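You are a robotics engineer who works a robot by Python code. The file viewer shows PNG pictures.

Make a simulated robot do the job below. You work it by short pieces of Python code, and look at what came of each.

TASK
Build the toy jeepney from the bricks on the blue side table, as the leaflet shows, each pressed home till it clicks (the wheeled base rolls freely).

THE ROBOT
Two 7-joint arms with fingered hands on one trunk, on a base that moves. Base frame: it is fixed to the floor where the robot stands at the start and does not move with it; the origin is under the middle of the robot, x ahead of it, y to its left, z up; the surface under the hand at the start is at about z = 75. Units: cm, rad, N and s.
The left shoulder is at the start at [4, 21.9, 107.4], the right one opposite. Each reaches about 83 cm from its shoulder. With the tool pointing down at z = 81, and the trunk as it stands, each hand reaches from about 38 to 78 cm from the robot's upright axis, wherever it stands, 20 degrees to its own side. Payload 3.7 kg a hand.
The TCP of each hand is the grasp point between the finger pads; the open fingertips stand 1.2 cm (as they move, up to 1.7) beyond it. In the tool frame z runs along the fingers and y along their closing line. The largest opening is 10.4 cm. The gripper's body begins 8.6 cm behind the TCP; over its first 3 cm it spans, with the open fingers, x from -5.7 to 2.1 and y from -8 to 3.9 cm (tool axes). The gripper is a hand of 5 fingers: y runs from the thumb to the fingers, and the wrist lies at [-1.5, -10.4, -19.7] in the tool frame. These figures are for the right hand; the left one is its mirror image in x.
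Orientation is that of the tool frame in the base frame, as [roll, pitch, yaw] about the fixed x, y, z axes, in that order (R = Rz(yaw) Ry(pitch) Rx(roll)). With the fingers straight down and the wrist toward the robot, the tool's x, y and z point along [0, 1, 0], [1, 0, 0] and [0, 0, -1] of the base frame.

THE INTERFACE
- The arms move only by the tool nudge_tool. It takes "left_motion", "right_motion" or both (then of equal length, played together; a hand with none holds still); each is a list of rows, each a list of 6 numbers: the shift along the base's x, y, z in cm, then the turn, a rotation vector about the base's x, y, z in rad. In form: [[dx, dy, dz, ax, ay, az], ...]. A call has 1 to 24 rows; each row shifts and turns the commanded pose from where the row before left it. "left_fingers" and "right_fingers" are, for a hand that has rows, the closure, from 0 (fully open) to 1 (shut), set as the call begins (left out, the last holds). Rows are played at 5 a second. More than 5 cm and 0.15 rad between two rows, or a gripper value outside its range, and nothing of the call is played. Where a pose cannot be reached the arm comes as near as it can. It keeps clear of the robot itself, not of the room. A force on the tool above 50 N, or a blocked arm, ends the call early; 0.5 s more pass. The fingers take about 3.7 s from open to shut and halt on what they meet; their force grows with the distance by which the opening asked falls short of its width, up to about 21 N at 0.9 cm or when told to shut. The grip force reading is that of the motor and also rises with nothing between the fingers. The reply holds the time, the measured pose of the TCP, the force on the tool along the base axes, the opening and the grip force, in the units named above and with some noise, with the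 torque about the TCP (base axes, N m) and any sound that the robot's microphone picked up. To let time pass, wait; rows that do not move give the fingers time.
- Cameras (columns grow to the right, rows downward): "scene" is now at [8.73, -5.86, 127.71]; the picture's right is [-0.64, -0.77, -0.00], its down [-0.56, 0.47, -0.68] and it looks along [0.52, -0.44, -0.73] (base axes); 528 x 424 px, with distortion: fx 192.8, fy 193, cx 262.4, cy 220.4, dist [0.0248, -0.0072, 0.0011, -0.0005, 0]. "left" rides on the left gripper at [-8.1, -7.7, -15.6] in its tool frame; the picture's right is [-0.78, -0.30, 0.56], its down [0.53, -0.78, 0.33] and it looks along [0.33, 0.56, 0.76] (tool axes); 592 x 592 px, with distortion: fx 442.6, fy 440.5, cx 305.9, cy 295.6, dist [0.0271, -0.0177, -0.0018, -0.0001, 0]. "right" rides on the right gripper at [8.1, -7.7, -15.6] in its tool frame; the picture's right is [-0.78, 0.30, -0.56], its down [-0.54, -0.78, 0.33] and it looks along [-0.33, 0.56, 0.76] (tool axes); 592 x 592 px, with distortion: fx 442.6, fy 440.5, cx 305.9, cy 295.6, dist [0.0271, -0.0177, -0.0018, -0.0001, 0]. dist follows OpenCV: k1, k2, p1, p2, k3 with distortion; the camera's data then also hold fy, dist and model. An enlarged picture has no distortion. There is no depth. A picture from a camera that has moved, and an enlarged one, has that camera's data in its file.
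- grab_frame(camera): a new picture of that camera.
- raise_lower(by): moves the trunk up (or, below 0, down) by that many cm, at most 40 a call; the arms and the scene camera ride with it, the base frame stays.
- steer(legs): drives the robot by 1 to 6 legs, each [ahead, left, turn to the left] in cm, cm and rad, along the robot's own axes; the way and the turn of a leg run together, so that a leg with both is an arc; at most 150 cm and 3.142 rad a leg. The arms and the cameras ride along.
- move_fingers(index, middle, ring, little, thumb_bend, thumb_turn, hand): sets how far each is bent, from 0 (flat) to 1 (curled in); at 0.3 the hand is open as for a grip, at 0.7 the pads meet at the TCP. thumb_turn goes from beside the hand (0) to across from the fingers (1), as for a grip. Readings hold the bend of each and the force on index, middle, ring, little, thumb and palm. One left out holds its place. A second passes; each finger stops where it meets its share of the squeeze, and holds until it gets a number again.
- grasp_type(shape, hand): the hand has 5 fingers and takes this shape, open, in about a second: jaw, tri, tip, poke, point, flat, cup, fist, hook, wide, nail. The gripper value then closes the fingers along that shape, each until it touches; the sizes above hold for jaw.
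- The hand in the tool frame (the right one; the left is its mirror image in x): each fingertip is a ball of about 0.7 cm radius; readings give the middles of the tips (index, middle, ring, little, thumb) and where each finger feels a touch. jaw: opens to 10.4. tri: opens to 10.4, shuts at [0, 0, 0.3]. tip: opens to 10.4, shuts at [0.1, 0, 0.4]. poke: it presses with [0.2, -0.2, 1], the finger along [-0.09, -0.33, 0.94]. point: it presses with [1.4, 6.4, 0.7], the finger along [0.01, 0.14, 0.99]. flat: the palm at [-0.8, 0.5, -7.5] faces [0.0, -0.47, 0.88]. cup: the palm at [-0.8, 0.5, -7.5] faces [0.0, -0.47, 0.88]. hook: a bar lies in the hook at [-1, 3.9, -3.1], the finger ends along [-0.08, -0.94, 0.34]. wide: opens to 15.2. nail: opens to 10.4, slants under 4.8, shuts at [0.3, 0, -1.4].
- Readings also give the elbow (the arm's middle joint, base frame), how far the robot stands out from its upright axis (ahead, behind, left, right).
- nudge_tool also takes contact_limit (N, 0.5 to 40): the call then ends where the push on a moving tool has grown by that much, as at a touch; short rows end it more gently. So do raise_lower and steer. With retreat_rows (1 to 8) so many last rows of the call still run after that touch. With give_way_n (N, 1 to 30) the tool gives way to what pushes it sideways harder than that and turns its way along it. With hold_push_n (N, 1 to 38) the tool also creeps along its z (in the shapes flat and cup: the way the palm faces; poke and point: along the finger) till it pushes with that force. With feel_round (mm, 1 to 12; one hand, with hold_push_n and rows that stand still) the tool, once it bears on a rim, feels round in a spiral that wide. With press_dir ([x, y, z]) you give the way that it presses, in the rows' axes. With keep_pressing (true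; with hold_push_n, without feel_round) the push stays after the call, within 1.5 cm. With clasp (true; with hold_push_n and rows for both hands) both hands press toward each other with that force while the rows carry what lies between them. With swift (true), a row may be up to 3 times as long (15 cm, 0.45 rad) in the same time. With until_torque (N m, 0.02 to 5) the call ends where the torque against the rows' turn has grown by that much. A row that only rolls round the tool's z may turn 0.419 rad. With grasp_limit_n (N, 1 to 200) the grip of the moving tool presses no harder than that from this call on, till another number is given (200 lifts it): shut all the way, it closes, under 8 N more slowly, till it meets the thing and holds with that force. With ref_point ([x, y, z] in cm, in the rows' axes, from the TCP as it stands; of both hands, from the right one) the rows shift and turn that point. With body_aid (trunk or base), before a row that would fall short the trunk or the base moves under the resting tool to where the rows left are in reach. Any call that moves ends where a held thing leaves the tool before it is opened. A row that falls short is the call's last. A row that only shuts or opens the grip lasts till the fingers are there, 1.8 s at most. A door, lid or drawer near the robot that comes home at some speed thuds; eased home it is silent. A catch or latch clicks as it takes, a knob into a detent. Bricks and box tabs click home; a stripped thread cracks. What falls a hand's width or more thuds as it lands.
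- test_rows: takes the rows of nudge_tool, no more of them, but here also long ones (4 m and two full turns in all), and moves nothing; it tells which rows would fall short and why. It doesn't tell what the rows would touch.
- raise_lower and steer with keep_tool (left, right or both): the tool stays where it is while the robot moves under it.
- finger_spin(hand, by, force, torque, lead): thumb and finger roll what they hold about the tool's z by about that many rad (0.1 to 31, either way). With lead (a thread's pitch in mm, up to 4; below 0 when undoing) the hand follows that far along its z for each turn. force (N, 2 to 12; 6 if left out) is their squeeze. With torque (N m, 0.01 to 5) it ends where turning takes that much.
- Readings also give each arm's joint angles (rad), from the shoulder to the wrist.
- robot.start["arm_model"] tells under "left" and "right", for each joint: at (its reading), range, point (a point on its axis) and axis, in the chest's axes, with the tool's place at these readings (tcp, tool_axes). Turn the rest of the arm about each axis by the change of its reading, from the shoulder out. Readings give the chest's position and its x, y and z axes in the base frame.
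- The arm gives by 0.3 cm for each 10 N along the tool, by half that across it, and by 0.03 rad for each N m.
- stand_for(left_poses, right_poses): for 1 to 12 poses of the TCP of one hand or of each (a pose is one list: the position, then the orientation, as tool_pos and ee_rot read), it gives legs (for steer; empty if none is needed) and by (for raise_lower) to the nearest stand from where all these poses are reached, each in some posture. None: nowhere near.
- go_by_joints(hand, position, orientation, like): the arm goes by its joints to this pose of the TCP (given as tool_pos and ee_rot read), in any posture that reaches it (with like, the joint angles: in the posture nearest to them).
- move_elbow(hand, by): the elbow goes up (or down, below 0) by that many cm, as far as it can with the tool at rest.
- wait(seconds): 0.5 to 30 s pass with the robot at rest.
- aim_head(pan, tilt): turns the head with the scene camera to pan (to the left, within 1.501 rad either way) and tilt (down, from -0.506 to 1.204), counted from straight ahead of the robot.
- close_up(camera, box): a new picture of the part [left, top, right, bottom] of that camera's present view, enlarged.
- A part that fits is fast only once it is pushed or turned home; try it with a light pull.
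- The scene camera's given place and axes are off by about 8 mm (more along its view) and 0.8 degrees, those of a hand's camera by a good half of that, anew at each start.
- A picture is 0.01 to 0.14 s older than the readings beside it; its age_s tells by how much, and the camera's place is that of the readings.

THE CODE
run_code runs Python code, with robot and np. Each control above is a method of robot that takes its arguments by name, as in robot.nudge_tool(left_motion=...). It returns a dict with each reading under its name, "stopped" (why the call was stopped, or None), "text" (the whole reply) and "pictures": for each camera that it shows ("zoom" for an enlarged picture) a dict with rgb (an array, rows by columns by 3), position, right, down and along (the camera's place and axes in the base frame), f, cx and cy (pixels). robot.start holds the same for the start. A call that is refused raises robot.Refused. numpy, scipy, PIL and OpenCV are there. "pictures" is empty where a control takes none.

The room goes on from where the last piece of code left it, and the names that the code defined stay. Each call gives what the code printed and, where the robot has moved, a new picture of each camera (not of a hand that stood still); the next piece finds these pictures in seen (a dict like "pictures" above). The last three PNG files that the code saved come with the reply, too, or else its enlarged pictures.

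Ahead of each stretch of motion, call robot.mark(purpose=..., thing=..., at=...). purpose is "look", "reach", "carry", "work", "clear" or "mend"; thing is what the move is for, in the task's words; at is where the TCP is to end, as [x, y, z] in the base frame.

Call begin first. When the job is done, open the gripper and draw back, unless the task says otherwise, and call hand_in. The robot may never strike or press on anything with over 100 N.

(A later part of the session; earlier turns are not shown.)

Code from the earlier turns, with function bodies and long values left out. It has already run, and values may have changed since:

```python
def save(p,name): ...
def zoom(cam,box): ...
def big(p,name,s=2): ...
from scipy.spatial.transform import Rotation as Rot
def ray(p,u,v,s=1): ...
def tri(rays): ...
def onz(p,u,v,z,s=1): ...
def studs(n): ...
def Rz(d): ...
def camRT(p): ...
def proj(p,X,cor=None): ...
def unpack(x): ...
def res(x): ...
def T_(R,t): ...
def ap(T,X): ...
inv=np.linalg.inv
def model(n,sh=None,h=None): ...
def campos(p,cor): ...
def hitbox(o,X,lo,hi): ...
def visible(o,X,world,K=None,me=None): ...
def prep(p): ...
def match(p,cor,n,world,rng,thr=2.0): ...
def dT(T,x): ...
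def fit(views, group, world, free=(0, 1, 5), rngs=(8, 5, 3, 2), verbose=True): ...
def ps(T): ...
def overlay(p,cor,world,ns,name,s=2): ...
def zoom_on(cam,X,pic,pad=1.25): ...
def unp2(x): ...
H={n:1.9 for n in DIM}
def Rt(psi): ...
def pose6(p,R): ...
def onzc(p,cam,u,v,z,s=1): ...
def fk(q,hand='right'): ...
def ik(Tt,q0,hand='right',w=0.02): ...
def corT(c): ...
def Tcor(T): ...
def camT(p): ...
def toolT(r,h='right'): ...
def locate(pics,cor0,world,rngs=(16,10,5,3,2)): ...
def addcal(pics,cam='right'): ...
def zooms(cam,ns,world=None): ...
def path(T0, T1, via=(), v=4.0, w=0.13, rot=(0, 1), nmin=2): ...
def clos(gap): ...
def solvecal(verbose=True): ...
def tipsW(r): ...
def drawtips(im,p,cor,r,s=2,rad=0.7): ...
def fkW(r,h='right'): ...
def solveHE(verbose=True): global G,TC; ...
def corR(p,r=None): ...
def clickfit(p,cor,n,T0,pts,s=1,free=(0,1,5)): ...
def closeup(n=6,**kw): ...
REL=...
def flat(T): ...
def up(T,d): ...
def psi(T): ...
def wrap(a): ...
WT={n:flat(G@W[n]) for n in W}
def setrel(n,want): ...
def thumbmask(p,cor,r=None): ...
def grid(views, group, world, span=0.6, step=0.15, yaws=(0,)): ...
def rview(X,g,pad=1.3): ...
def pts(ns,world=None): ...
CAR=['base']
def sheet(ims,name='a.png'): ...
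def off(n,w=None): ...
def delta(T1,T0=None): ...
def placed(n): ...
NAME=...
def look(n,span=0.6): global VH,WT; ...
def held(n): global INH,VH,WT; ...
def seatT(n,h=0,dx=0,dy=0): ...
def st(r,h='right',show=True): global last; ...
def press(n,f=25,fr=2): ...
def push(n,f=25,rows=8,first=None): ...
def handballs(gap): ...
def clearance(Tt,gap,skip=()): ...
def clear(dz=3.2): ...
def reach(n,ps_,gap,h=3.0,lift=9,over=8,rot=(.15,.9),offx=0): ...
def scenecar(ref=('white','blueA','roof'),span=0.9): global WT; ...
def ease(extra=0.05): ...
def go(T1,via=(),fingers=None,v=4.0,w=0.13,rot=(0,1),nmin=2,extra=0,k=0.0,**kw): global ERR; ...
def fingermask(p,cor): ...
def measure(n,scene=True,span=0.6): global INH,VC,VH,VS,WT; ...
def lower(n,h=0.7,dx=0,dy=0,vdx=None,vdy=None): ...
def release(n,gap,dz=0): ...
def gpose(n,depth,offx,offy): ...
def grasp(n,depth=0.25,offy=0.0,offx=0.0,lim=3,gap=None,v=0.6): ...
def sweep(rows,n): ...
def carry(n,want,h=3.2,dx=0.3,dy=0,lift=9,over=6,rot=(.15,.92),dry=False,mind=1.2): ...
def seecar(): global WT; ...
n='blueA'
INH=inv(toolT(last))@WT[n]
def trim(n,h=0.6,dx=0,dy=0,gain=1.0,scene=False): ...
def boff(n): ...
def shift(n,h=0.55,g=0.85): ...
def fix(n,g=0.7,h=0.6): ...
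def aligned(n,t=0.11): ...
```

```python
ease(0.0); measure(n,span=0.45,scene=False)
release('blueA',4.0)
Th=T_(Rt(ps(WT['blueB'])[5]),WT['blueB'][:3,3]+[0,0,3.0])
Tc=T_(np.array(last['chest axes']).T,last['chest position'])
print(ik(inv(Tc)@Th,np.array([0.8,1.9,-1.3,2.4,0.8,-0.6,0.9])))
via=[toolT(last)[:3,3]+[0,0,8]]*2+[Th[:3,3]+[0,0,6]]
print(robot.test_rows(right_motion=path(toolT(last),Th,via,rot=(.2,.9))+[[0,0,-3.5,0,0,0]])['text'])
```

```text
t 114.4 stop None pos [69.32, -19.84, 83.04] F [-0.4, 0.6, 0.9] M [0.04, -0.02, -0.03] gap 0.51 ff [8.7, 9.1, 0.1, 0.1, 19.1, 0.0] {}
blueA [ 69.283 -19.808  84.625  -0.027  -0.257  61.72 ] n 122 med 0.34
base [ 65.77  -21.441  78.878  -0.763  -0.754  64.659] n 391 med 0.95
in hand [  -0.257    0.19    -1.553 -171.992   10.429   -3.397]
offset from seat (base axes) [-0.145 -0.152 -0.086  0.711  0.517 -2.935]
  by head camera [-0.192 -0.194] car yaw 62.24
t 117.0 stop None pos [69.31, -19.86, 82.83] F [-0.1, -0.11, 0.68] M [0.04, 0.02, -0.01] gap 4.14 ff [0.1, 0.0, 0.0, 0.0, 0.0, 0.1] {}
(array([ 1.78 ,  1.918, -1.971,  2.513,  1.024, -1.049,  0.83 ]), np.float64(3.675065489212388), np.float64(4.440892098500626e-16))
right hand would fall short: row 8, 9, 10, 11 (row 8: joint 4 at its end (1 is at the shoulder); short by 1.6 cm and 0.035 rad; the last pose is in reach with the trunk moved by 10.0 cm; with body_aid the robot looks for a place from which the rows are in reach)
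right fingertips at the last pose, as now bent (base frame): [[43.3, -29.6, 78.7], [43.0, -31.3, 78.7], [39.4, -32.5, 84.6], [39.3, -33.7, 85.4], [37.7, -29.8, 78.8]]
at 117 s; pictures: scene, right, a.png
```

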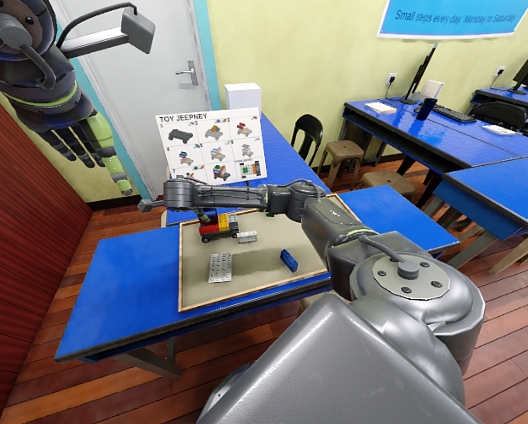

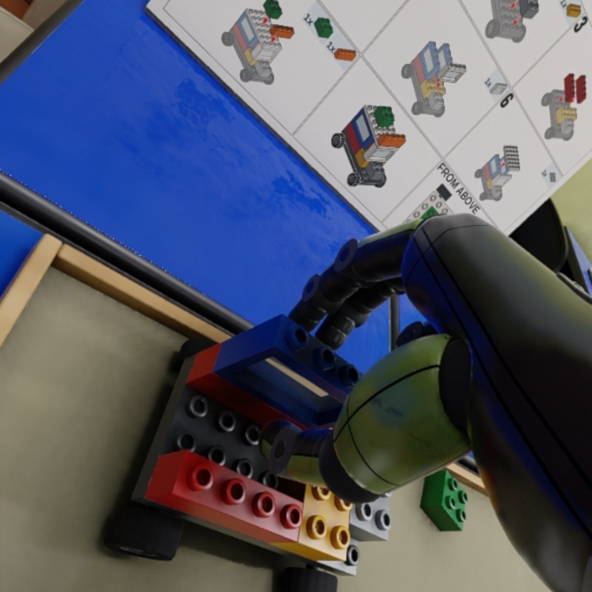

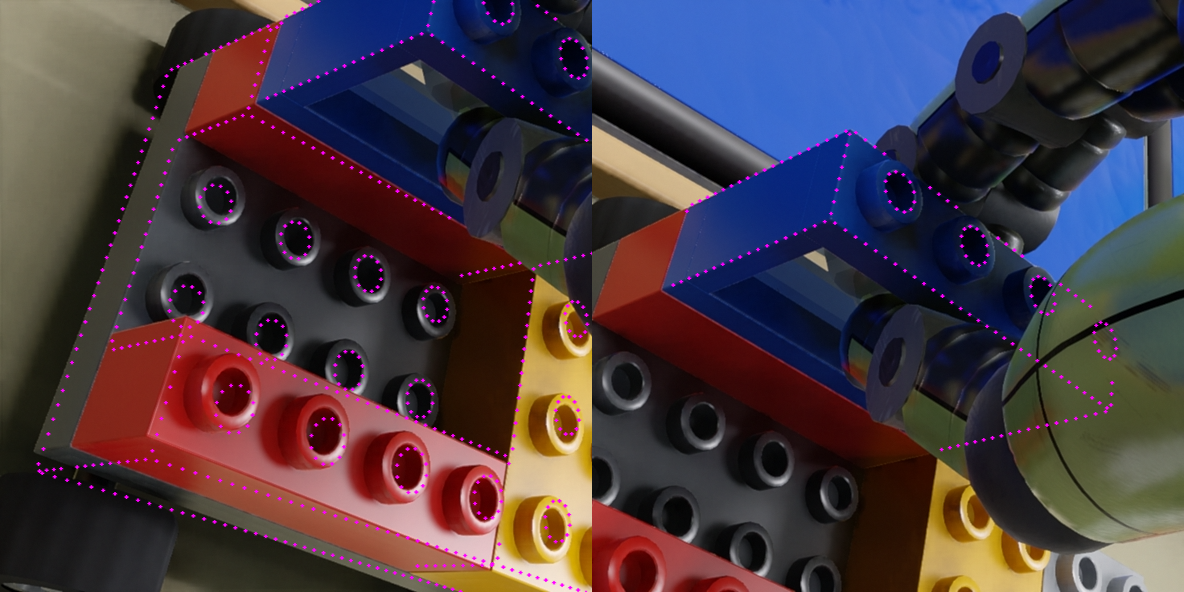

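```python
def seecar(yaws=(-4,-2,0,2,4),span=0.6):
    global WT
    g=robot.grab_frame(camera='right')['pictures']['right']; V=[rview(pts(CAR),g,1.15)]; fingermask(*V[0])
    WT=grid(V,CAR,WT,span,yaws=yaws); WT=fit(V,CAR,WT,free=(0,1,2,5),rngs=(8,5,3,2)); return V
V=seecar()
print('blueA off',off('blueA',fit(V,['blueA'],WT,free=(0,1,2,5),rngs=(3,2),verbose=False)))
for dz in (10,13,15):
    print(dz,ik(inv(up(Tc,dz))@Th,np.array([0.8,1.9,-1.3,2.4,0.8,-0.6,0.9])),ik(inv(up(Tc,dz))@T_(Rt(62),[65,-24,84]),np.array([1.1,.8,-.9,1.4,1.6,-1.3,-.7])))
robot.mark(purpose='clear',thing=NAME['blueA'],at=up(toolT(last),13)[:3,3].tolist())
st(robot.raise_lower(by=13))
via=[Th[:3,3]+[1,0,10]]
print(robot.test_rows(right_motion=path(toolT(last),Th,via,rot=(0,.9))+[[0,0,-3.5,0,0,0]])['text'])
```

```text
base [ 65.59  -21.437  78.735   0.      0.     61.388] n 543 med 0.44
blueA off [-0.086 -0.095 -0.069  0.     0.     0.149]
10 (array([ 0.564,  1.674, -1.437,  2.513,  0.072, -0.917,  1.645]), np.float64(0.13158199645269508), np.float64(4.440892098500626e-16)) (array([ 0.852,  0.912, -0.904,  1.438,  1.605, -1.094, -0.815]), np.float64(2.4505343440327115e-05), np.float64(0.9134019635465598))
13 (array([ 0.393,  1.599, -1.35 ,  2.444, -0.036, -0.927,  1.709]), np.float64(0.0009047579214389295), np.float64(0.06920846520971002)) (array([ 0.795,  0.876, -0.886,  1.387,  1.584, -1.061, -0.867]), np.float64(2.4181804322660027e-05), np.float64(0.9459046243429265))
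15 (array([ 0.328,  1.548, -1.328,  2.39 , -0.091, -0.924,  1.735]), np.float64(0.0006518592242421808), np.float64(0.12315053725094627)) (array([ 0.761,  0.849, -0.874,  1.348,  1.573, -1.041, -0.905]), np.float64(2.5022026925772347e-05), np.float64(0.9661337409764006))
t 119.1 stop None pos [69.39, -19.89, 95.92] F [0.2, 0.9, 0.6] M [0.02, 0.0, 0.04] gap 4.14 ff [0.0, 0.0, 0.0, 0.1, 0.0, 0.0] {}
right hand would fall short: row 8, 9 (row 8: joint 4 at its end (1 is at the shoulder); short by 0.5 cm and 0.0 rad; another posture of the arm reaches the last pose; with body_aid the robot looks for a place from which the rows are in reach)
right fingertips at the last pose, as now bent (base frame): [[43.2, -29.6, 78.6], [43.0, -31.3, 78.6], [39.4, -32.5, 84.5], [39.2, -33.6, 85.2], [37.7, -29.7, 78.7]]
at 119 s; pictures: scene, right, left, 356_zoom.png
```

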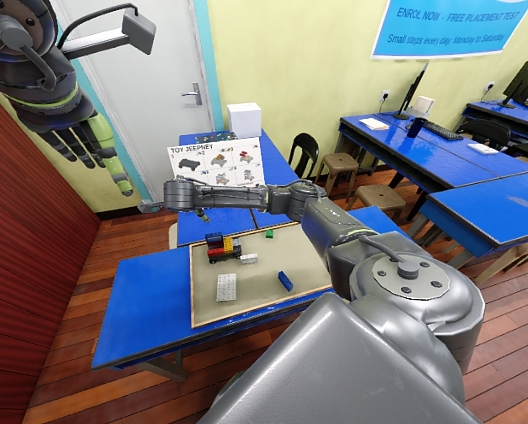

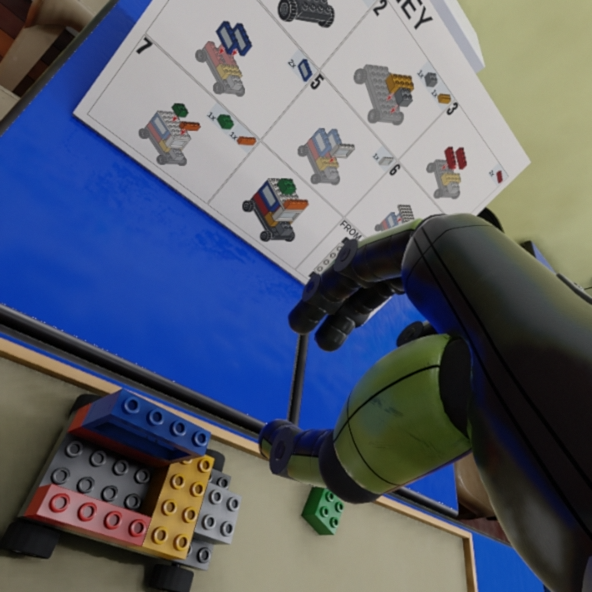

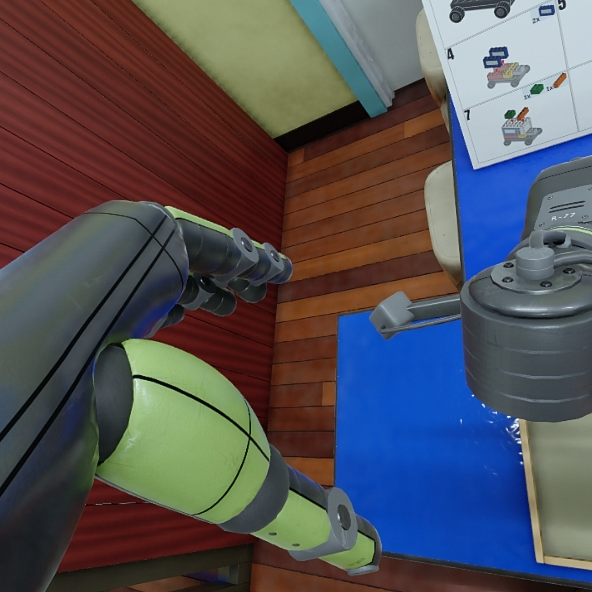

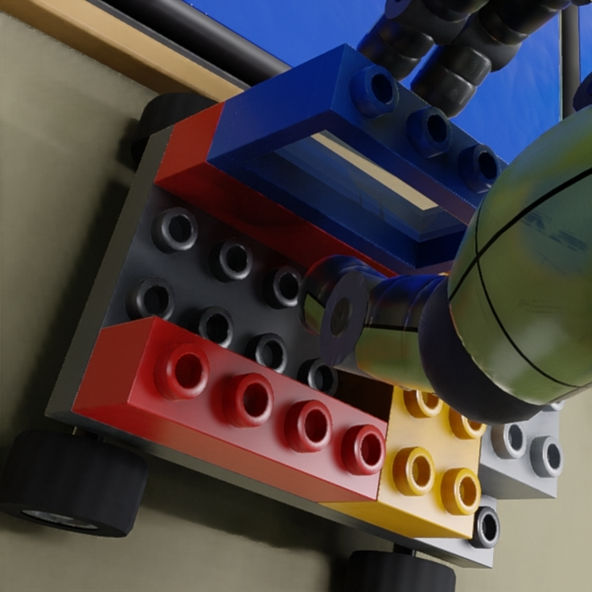

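```python
V=seecar(yaws=(-1,0,1))
print('blueA off',off('blueA',fit(V,['blueA'],WT,free=(2,),rngs=(3,2),verbose=False)))
TILT=10
def Rtt(a): return Rt(a)@Rot.from_euler('y',TILT,degrees=True).as_matrix()
print(Rtt(-7.8)@[-1.5,-10.4,-19.7])
Th=T_(Rtt(ps(WT['blueB'])[5]),WT['blueB'][:3,3]+[0,0,2.8]); via=[Th[:3,3]+[5,0,5]]
t=robot.test_rows(right_motion=path(toolT(last),Th,via,rot=(0,.85))+[[0,0,-3.5,0,0,0]])['text'];print(t)
def gpose(n,depth,offx,offy):
    a=ps(WT[n])[5]; cur=psi(toolT(last)); a=cur+((a-cur+45)%90-45)
    return T_(Rtt(a),WT[n][:3,3]+Rt(a)@[offx,offy,depth])
if t.startswith('every'):
    robot.mark(purpose='reach',thing=NAME['blueB'],at=WT['blueB'][:3,3].tolist())
    st(robot.grasp_type(shape='tip',hand='right'))
    go(Th,via,rot=(0,.85),fingers=clos(8.2)); look('blueB'); print(last['right_fingertips'])
```

```text
base [ 65.741 -21.427  78.878   0.      0.     61.38 ] n 866 med 0.32
blueA off [ 0.    -0.     0.047  0.     0.    -0.   ]
[-10.969  -3.441  19.14 ]
every row is in reach
right fingertips at the last pose, as now bent (base frame): [[43.2, -29.5, 78.6], [43.0, -31.2, 78.3], [39.3, -33.4, 83.8], [39.0, -34.6, 84.3], [37.7, -29.7, 78.5]]
t 120.0 stop None pos [69.48, -19.86, 95.88] F [-0.1, -0.1, 0.2] M [0.02, 0.0, 0.0] gap 9.71 ff [0.0, 0.1, 0.0, 0.0, 0.0, 0.0] {}
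t 122.8 stop None pos [40.3, -30.14, 82.27] F [-0.4, -1.3, -0.6] M [0.0, -0.01, 0.01] gap 8.04 ff [0.1, 0.0, 0.0, 0.0, 0.0, 0.1] {}
   rows 11 err [-0.202 -0.08  -0.026] [ 0.001 -0.007  0.002] q [0.391, 1.676, -1.403, 2.379, -0.188, -0.66, 1.941]
blueB [ 40.307 -30.174  79.464   0.      0.     -7.986] n 224 med 0.4
[[0.04, 4.83, 0.37], [-0.9, -0.39, -4.72], [-2.45, -0.65, -5.55], [-3.6, -0.76, -6.19], [-0.05, -4.87, 0.3]]
at 123 s; pictures: scene, right, a.png
```

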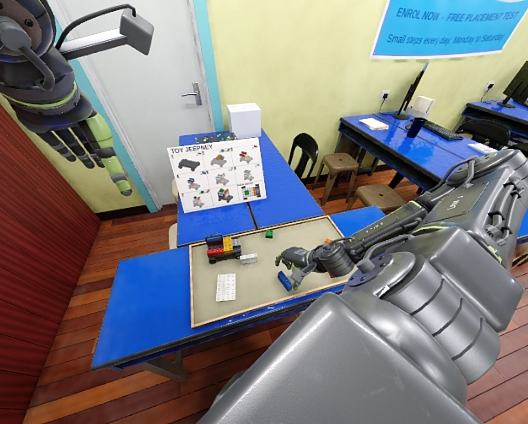

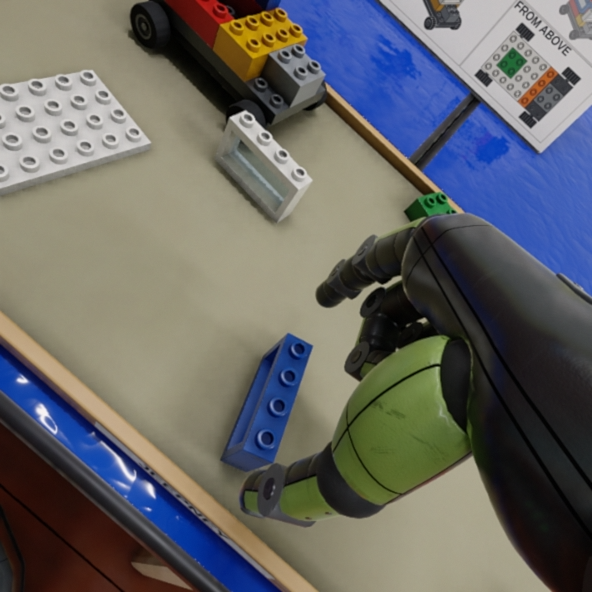

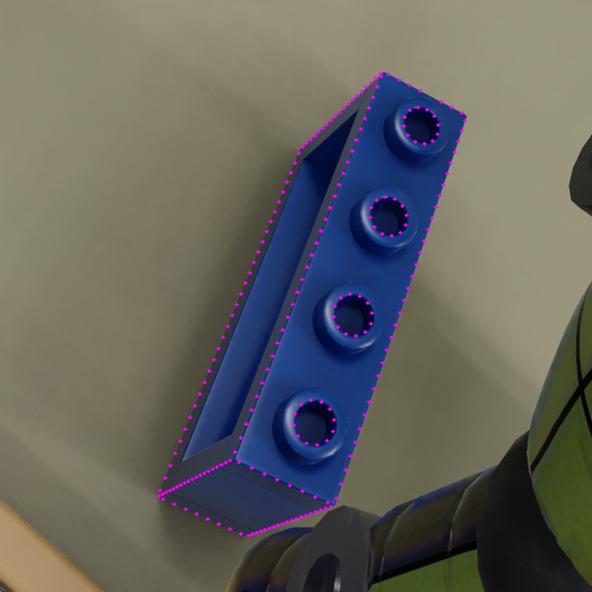

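```python
grasp('blueB',0.75,offx=-0.06,v=0.7)
```

```text
t 125.0 stop None pos [40.17, -30.31, 78.87] F [0.1, 0.6, -0.4] M [-0.01, -0.04, -0.01] gap 8.04 ff [0.0, 0.0, 0.0, 0.0, 0.0, 0.1] {}
   rows 8 err [-0.129 -0.077  0.156] [0.001 0.007 0.005] q [0.361, 1.59, -1.429, 2.285, -0.257, -0.654, 1.979]
blueB [ 40.33  -30.142  79.475   0.      0.     -7.94 ] n 213 med 0.31
   rest [ 0.151  0.109 -0.145 -0.001 -0.007 -0.004]
t 126.9 stop None pos [40.44, -30.23, 78.77] F [-0.16, 0.21, 0.45] M [0.0, 0.0, 0.01] gap 5.39 ff [20.7, 0.1, 0.0, 0.0, 21.3, 0.0] {}
   tips [[0.05, 3.42, 0.44], [-0.91, -0.43, -5.47], [-2.38, -0.7, -6.22], [-3.58, -0.76, -6.73], [-0.03, -3.8, 0.34]] [[0.0, 3.11, 0.38], None, None, None, [0.01, -3.3, 0.32]]
blueB [ 40.349 -30.132  79.384  -0.23   -0.273  -7.661] n 183 med 0.25
in hand [  0.19   -0.106  -0.589 169.743   0.464  89.891]
at 127 s; pictures: scene, right, a.png
```

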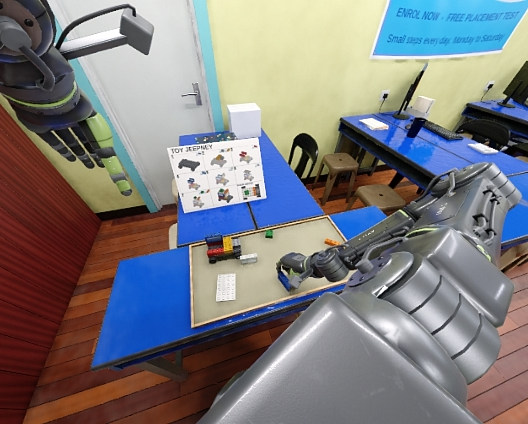

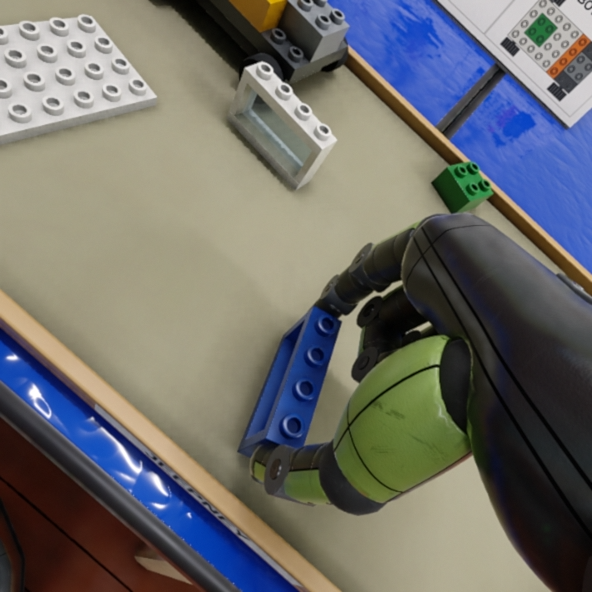

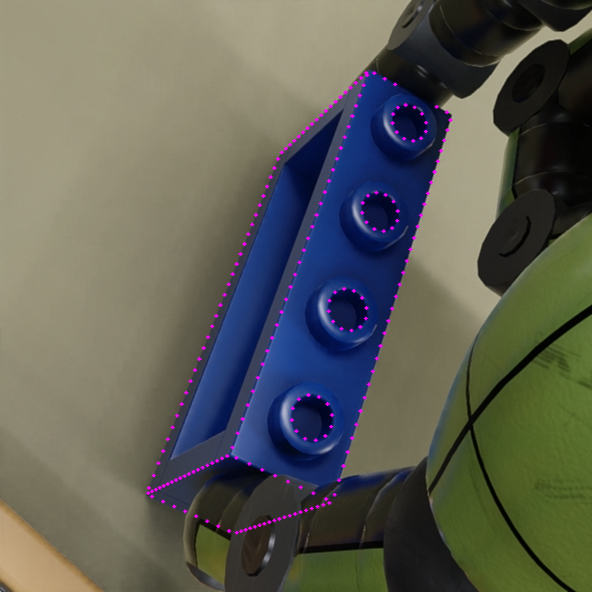

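```python
def carry(n,want,h=3.2,dx=0.3,dy=0,lift=9,over=6,rot=(.15,.92),dry=False,mind=1.2,lead=(0,0)):
    Tp=setrel(n,want); Th=seatT(n,h,dx,dy); p0=toolT(last)[:3,3]; via=[p0+[0,0,lift],p0+[*lead,lift],Th[:3,3]+[0,0,over]]
    rows=path(toolT(last),Th,via,rot=rot); t=robot.test_rows(right_motion=rows+[[0,0,-h-1,0,0,0]])['text']; sw=sweep(rows,n)
    if dry or not t.startswith('every') or min(sw[2:-1])[0]<mind: print(t,sw); return
    robot.mark(purpose='carry',thing=NAME[n],at=Tp[:3,3].tolist())
    go(Th,via,rot=rot); measure(n)
n='blueB'
carry(n,61,h=2.0,dx=0,lift=10,over=4,rot=(.12,.92),lead=(8,1))
```

```text
t 130.1 stop None pos [65.15, -17.28, 85.92] F [0.3, -0.3, 0.4] M [0.01, 0.02, 0.03] gap 5.38 ff [21.0, 0.1, 0.1, 0.0, 20.9, 0.1] {}
   rows 14 err [-0.138  0.139 -0.104] [-0.001 -0.    -0.005] q [0.901, 0.738, -0.939, 1.335, 1.6, -1.173, -0.677]
blueB [ 64.996 -17.33   86.58   -0.039   0.432  60.764] n 184 med 0.24
base [ 65.556 -21.511  78.849   0.265   0.103  61.443] n 472 med 0.26
in hand [  0.226  -0.124  -0.629 169.764   0.161  90.284]
offset from seat (base axes) [ 0.192  0.126  1.965 -0.301  0.328 -0.68 ]
  by head camera [0.2   0.122] car yaw 61.5
at 130 s; pictures: scene, right, a.png
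```

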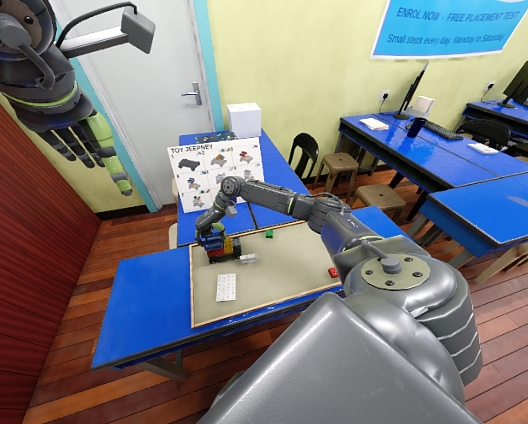

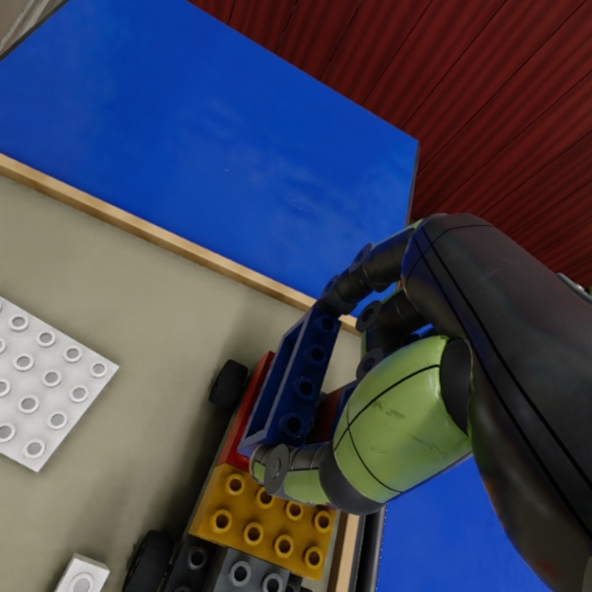

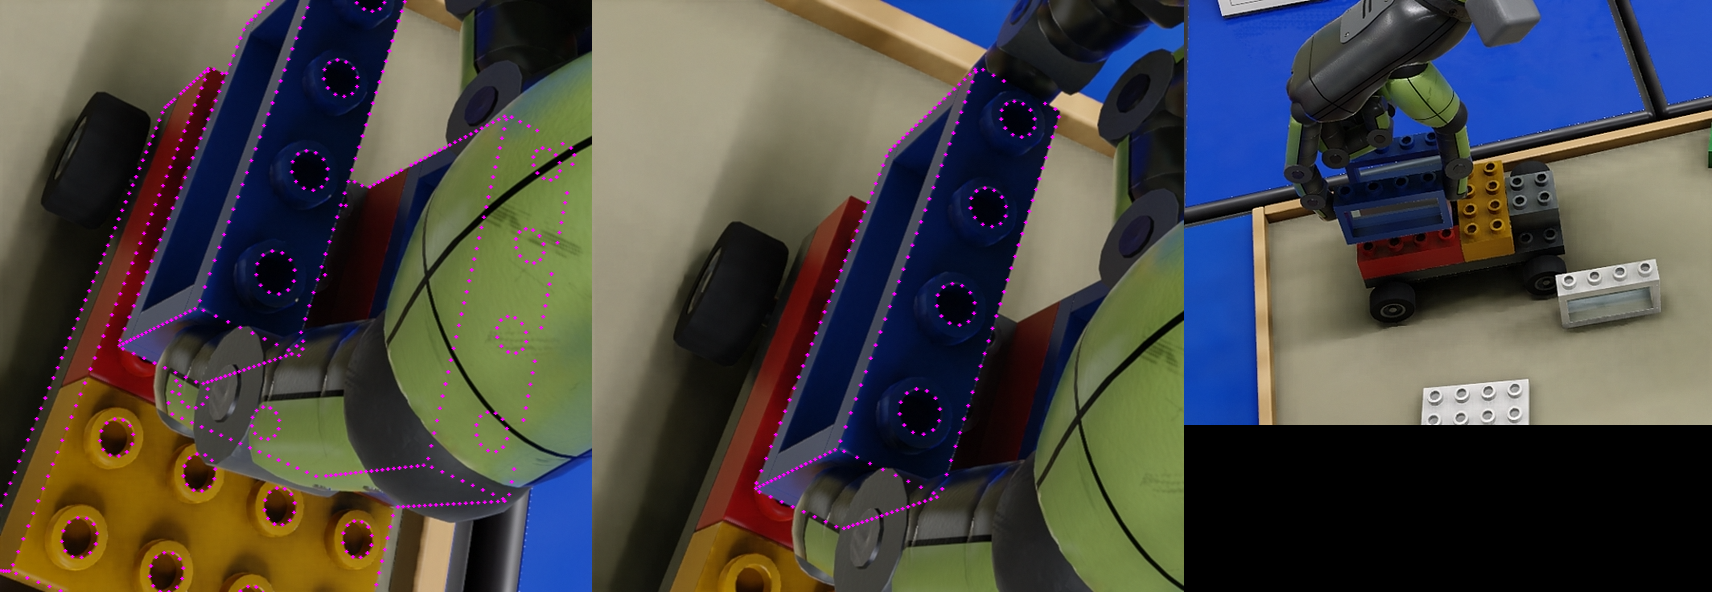

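```python
lower(n,0.68); print(boff(n))
if not aligned(n): shift(n)
if aligned(n): push(n,15,rows=9,first=fix(n)); print(boff(n))
```

```text
t 131.0 stop None pos [65.19, -17.64, 84.74] F [-0.2, -0.2, 0.2] M [0.03, 0.02, -0.05] gap 5.38 ff [21.0, 0.1, 0.0, 0.0, 21.0, 0.0] {}
   rows 2 err [ 0.032 -0.139  0.105] [-0.003 -0.002 -0.006] q [0.883, 0.73, -0.937, 1.302, 1.607, -1.166, -0.721]
blueB [ 65.05  -17.685  85.374   0.099   0.076  61.172] n 184 med 0.2
base [ 65.576 -21.482  78.921   0.34   -0.141  61.366] n 485 med 0.28
in hand [  0.213  -0.11   -0.605 169.787   0.282  90.214]
offset from seat (base axes) [-0.104 -0.08   0.672 -0.241  0.216 -0.195]
  by head camera [-0.093 -0.099] car yaw 61.7
[-0.118 -0.096  0.672]
t 131.7 stop None pos [65.27, -17.45, 84.5] F [0.1, 0.1, 0.1] M [-0.03, -0.04, -0.02] gap 5.38 ff [20.9, 0.0, 0.1, 0.0, 21.0, 0.0] {}
blueB [ 65.128 -17.496  85.145   0.024   0.368  61.823] n 185 med 0.18
base [ 65.668 -21.516  78.788   0.217   0.107  61.515] n 473 med 0.27
in hand [  0.217  -0.113  -0.615 169.77    0.22   90.246]
offset from seat (base axes) [ 0.064  0.016  0.594 -0.195  0.262  0.307]
  by head camera [ 0.088 -0.019] car yaw 61.51
bottom off [0.046 0.003 0.594]
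t 134.0 stop None pos [65.46, -17.26, 83.7] F [0.38, 0.05, 12.49] M [-0.07, 0.03, -0.03] gap 5.34 ff [21.5, 0.0, 0.1, 0.0, 21.5, 0.0] {'heard': 'click'}
blueB [ 65.326 -17.284  84.43    0.1    -0.461  61.518] n 149 med 0.16
base [ 65.849 -21.249  78.733   0.393   0.021  61.431] n 394 med 0.28
in hand [  0.235  -0.082  -0.699 169.9     0.324  90.342]
offset from seat (base axes) [ 0.03  -0.005 -0.079 -0.293 -0.482  0.089]
  by head camera [ 0.048 -0.053] car yaw 61.57
[ 0.062 -0.025 -0.078]
at 134 s; pictures: scene, right, a.png
```

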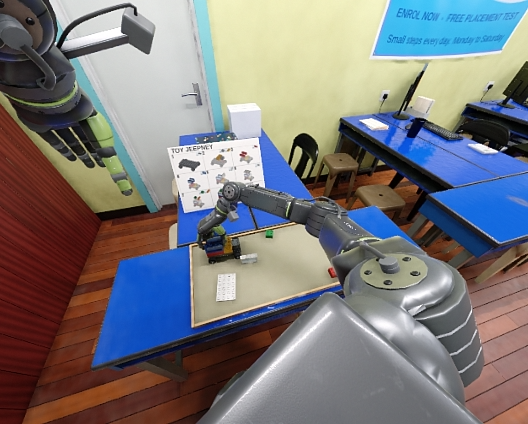

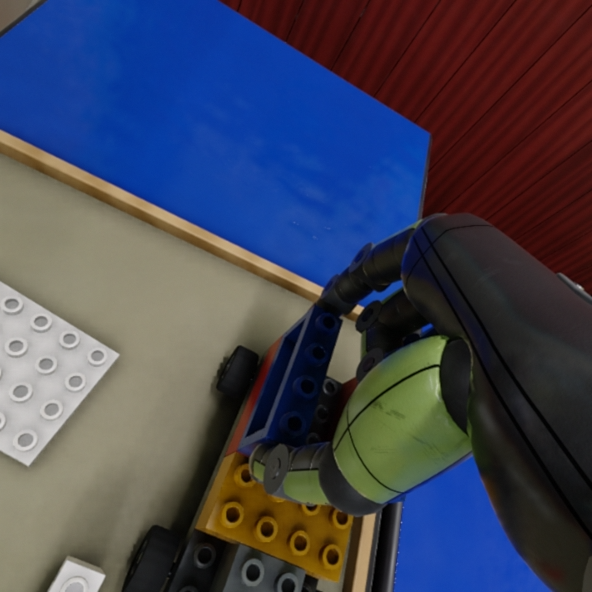

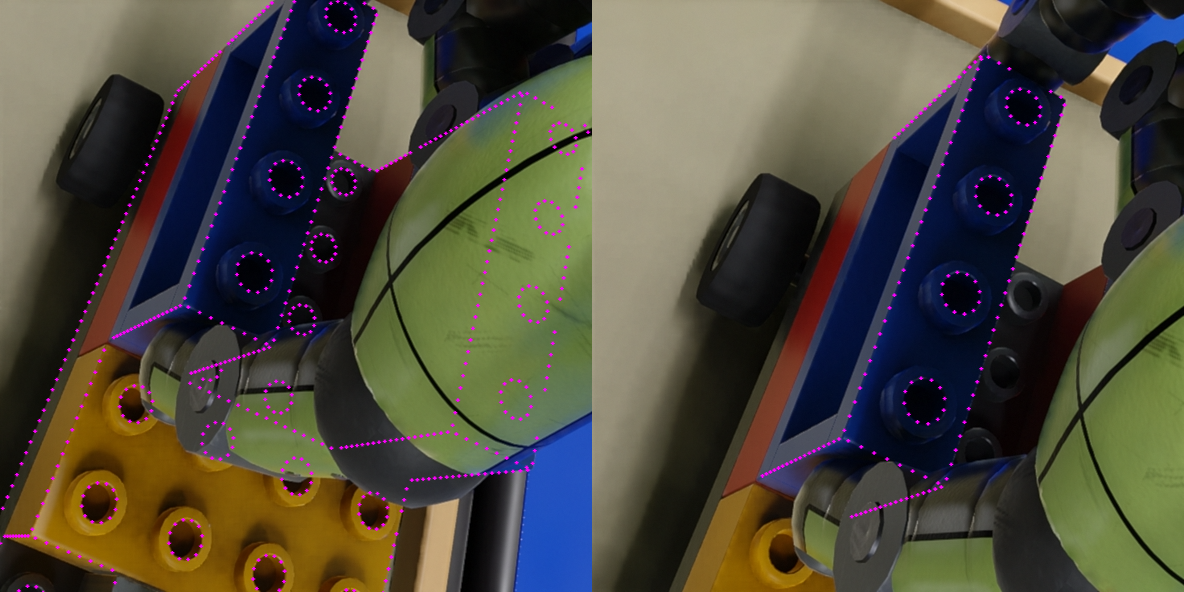

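```python
ease(0.05); measure(n,span=0.45,scene=False)
release('blueB',8.0)
TILT=0; n='white'
print(clearance(T_(Rt(60.5),WT[n][:3,3]-[0,0,.75]),8.0,[n]))
reach(n,ps(WT[n])[5],8.0,h=2.8,lift=6,over=7)
```

```text
t 135.1 stop None pos [65.27, -17.39, 83.9] F [-0.2, 0.8, -0.6] M [0.01, -0.01, -0.04] gap 5.31 ff [21.5, 0.0, 0.0, 0.0, 21.5, 0.1] {}
blueB [ 65.201 -17.463  84.521   0.194  -0.206  62.733] n 177 med 0.22
base [ 65.815 -21.414  78.837   0.237   0.122  62.681] n 373 med 0.21
in hand [  0.139  -0.099  -0.606 169.707   0.213  88.91 ]
offset from seat (base axes) [ 0.016 -0.017 -0.079 -0.043 -0.328  0.053]
  by head camera [ 0.025 -0.066] car yaw 62.87
t 136.5 stop None pos [65.1, -17.33, 84.0] F [0.04, -0.02, -0.18] M [-0.01, 0.02, -0.03] gap 8.19 ff [0.0, 0.0, 0.0, 0.0, 0.1, 0.0] {}
{'base': 0.08, 'grey': 2.49, 'yellow': 1.53}
t 138.6 stop None pos [56.15, -26.12, 82.21] F [-0.4, 0.5, 0.5] M [0.02, 0.0, 0.02] gap 8.19 ff [0.0, 0.1, 0.0, 0.0, 0.0, 0.1] {}
   rows 8 err [ 0.322 -0.16  -0.135] [ 0.001 -0.003  0.001] q [0.534, 1.138, -0.84, 1.726, 1.604, -0.871, -0.787]
white [ 55.708 -25.957  79.467   0.      0.     60.506] n 222 med 0.41
at 139 s; pictures: scene, right, a.png
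```

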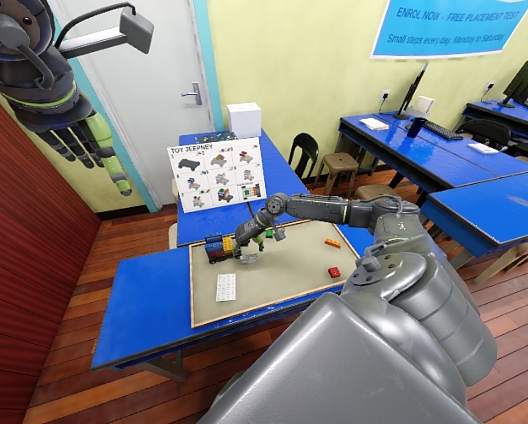

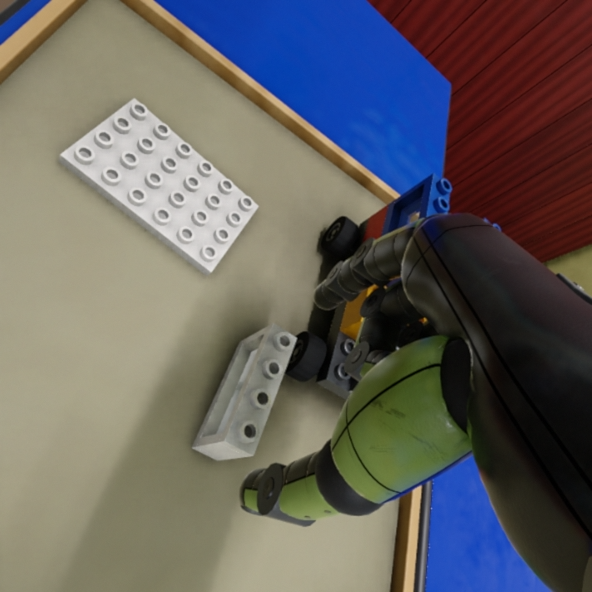

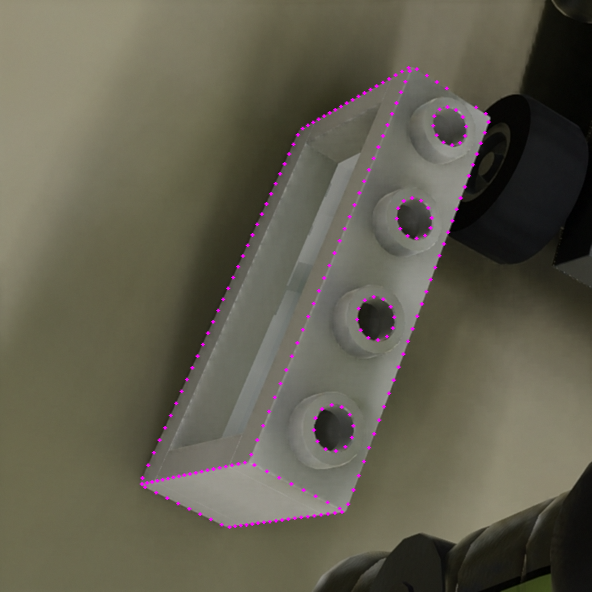

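```python
grasp(n,0.7,v=0.7)
if last['right_grip_force']>10 and np.abs(ps(INH)[:2]).max()<0.4:
    carry(n,-27,h=2.2,dx=0,lift=8,over=4,rot=(.3,.92),dry=True)
```

```text
t 141.0 stop None pos [55.69, -26.01, 78.69] F [0.1, -0.2, -0.1] M [0.01, -0.01, 0.01] gap 8.19 ff [0.0, 0.0, 0.0, 0.0, 0.0, 0.0] {}
   rows 8 err [-0.018 -0.053 -0.077] [-0.004  0.001  0.002] q [0.518, 1.105, -0.902, 1.669, 1.597, -0.808, -0.833]
white [ 55.716 -25.973  79.482   0.      0.     60.573] n 192 med 0.37
   rest [ 0.026  0.037  0.092  0.004 -0.001 -0.001]
t 142.7 stop None pos [55.68, -26.01, 78.69] F [-0.15, 0.08, -0.32] M [0.0, -0.03, -0.02] gap 5.74 ff [19.4, 0.0, 0.0, 0.0, 19.3, 0.0] {}
   tips [[0.01, 3.69, 0.32], [-0.9, -0.44, -5.19], [-2.52, -0.72, -6.08], [-3.57, -0.8, -6.58], [-0.09, -3.67, 0.26]] [[0.0, 3.27, 0.38], None, None, None, [0.0, -3.1, 0.29]]
white [ 55.775 -25.967  79.449   0.341  -0.443  61.356] n 171 med 0.24
in hand [  -0.063    0.081   -0.759 -179.604    0.65    89.275]
every row is in reach
right fingertips at the last pose, as now bent (base frame): [[67.8, -25.2, 82.5], [63.8, -24.1, 88.1], [62.8, -25.3, 88.9], [62.2, -26.2, 89.5], [61.4, -21.7, 82.7]] [(2.8, 'base'), (2.8, 'base'), (2.8, 'base'), (2.8, 'base'), (2.8, 'base'), (2.7, 'base'), (2.9, 'base'), (2.9, 'yellow'), (2.6, 'yellow'), (2.6, 'yellow'), (2.6, 'yellow'), (2.8, 'grey'), (3.1, 'grey'), (3.1, 'blueB'), (3.0, 'blueB'), (2.8, 'blueA'), (2.3, 'blueA'), (2.1, 'blueA'), (2.0, 'blueA'), (1.7, 'blueA'), (1.6, 'blueA'), (1.6, 'blueA')]
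at 143 s; pictures: scene, right, a.png
```

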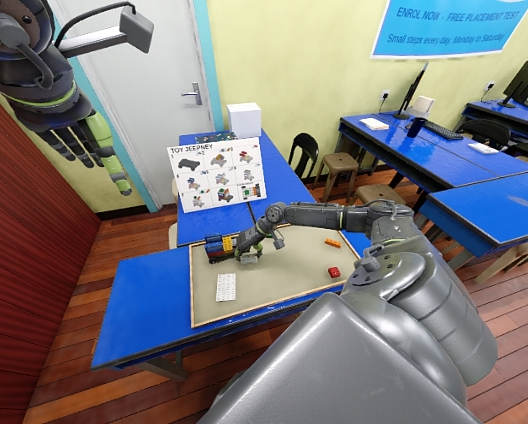

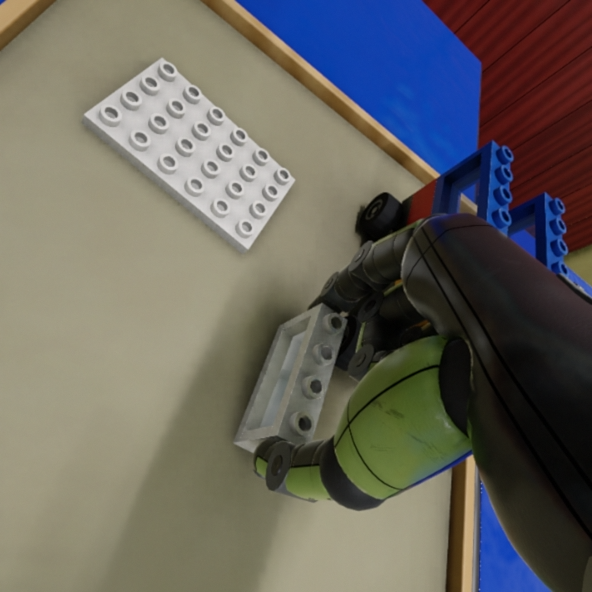

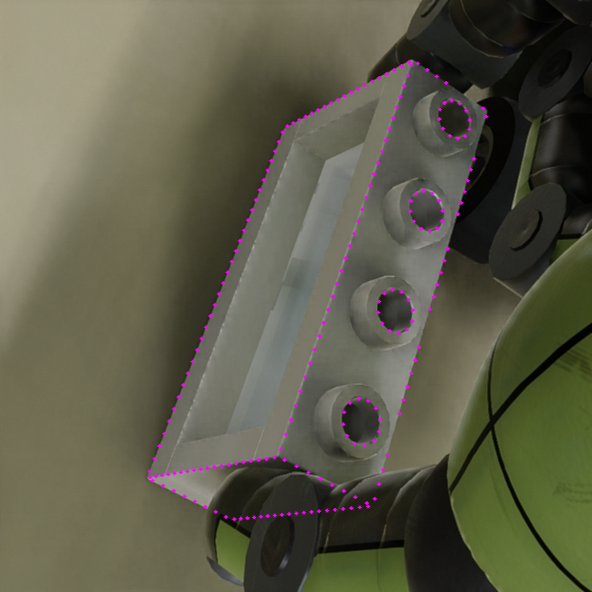

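```python
carry(n,-27,h=2.2,dx=-0.2,lift=8,over=4,rot=(.1,.88))
```

```text
t 146.9 stop None pos [64.47, -23.5, 86.04] F [-0.4, 0.0, 0.2] M [0.01, 0.03, 0.01] gap 5.49 ff [20.5, 0.0, 0.1, 0.0, 20.5, 0.1] {}
   rows 18 err [-0.1    0.131 -0.021] [ 0.003 -0.    -0.006] q [0.656, 0.742, -0.817, 1.847, 0.365, -1.559, 1.23]
white [ 64.559 -23.519  86.863   0.026   0.322 -29.04 ] n 162 med 0.32
base [ 65.769 -21.335  78.844  -0.056  -0.162  62.739] n 855 med 0.47
in hand [   0.022    0.077   -0.824 -179.737    0.397   90.631]
offset from seat (base axes) [-0.072  0.067  2.266  0.375  0.131 -1.78 ]
  by head camera [-0.108  0.086] car yaw 62.97
at 147 s; pictures: scene, right, a.png
```

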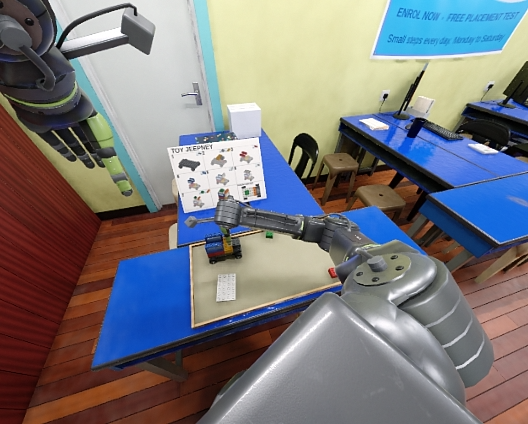

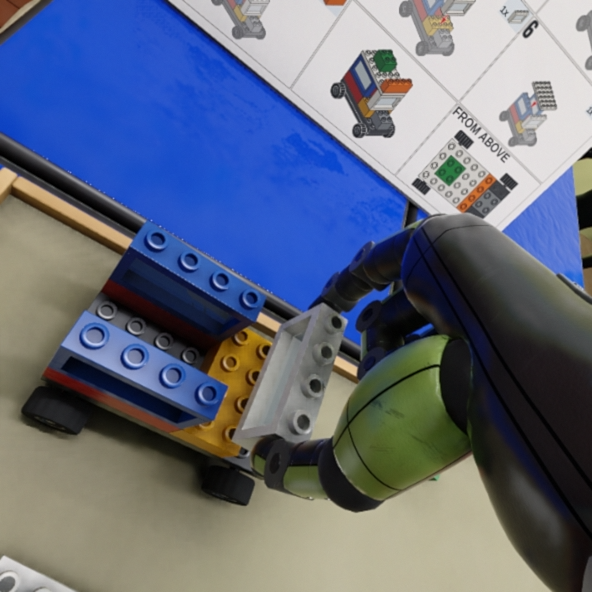

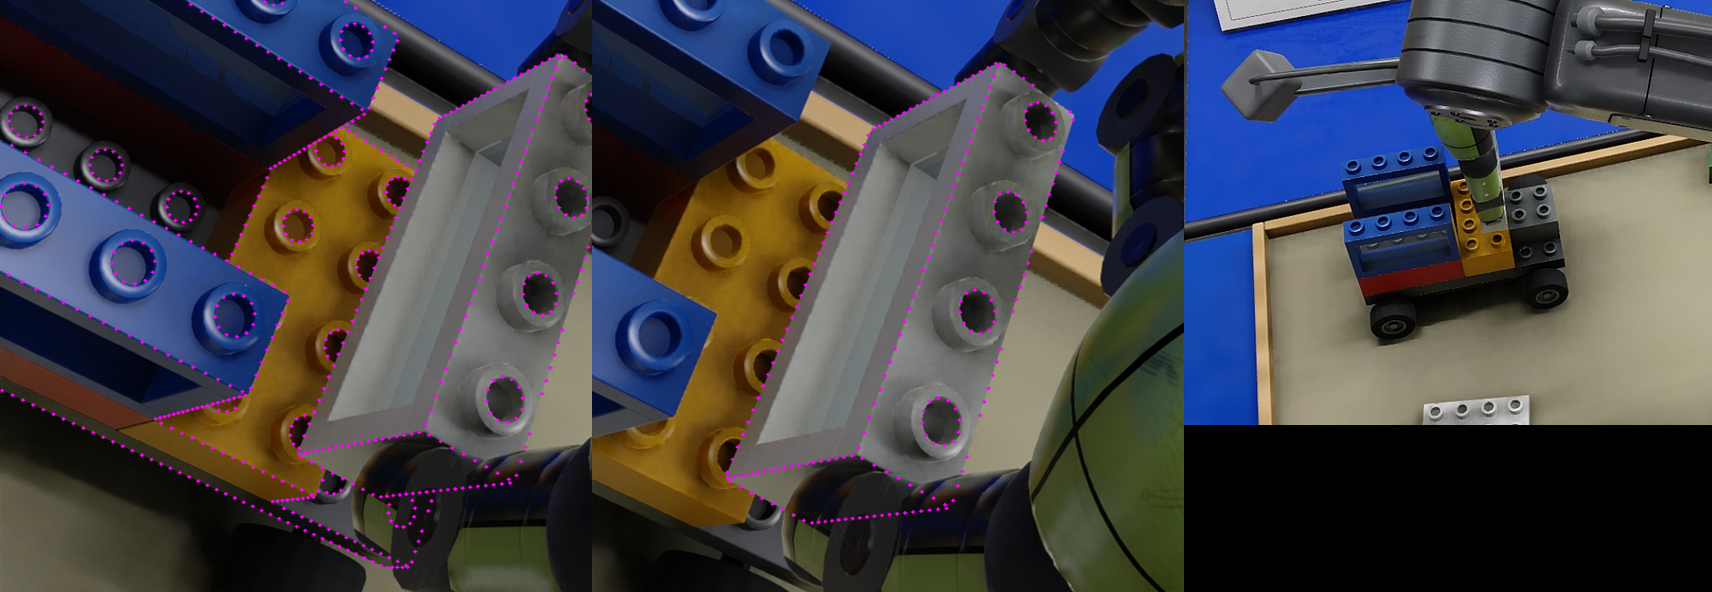

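```python
lower(n,0.68); print(boff(n))
if not aligned(n): shift(n)
if aligned(n): push(n,15,rows=9,first=fix(n)); print(boff(n))
```

```text
t 148.1 stop None pos [64.54, -23.57, 84.52] F [-0.1, 0.4, 0.0] M [-0.03, 0.02, 0.0] gap 5.49 ff [20.4, 0.0, 0.0, 0.0, 20.4, 0.0] {}
   rows 4 err [-0.033 -0.105  0.066] [-0.002  0.003 -0.001] q [0.634, 0.738, -0.833, 1.822, 0.34, -1.503, 1.22]
white [ 64.611 -23.598  85.328  -0.214   0.003 -26.687] n 163 med 0.31
base [ 65.711 -21.456  78.897   0.001  -0.331  62.991] n 727 med 0.43
in hand [   0.003    0.07    -0.809 -179.928    0.432   89.998]
offset from seat (base axes) [0.029 0.007 0.684 0.002 0.545 0.322]
  by head camera [-0.037  0.008] car yaw 63.1
[-0.007  0.007  0.684]
t 150.2 stop None pos [64.79, -23.53, 83.61] F [-1.5, 0.78, 12.61] M [0.05, 0.1, -0.02] gap 5.48 ff [19.5, 0.0, 0.0, 0.1, 21.4, 0.1] {'heard': 'click'}
white [ 64.8   -23.521  84.601   0.529   0.235 -27.071] n 134 med 0.46
base [ 65.93  -21.407  78.812  -0.083  -0.367  63.106] n 702 med 0.44
in hand [   0.014    0.004   -0.991 -179.585   -0.201   90.326]
offset from seat (base axes) [ 0.04   0.043  0.044  0.317 -0.162 -0.178]
  by head camera [-0.066  0.034] car yaw 63.17
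[0.051 0.064 0.044]
at 150 s; pictures: scene, right, a.png
```

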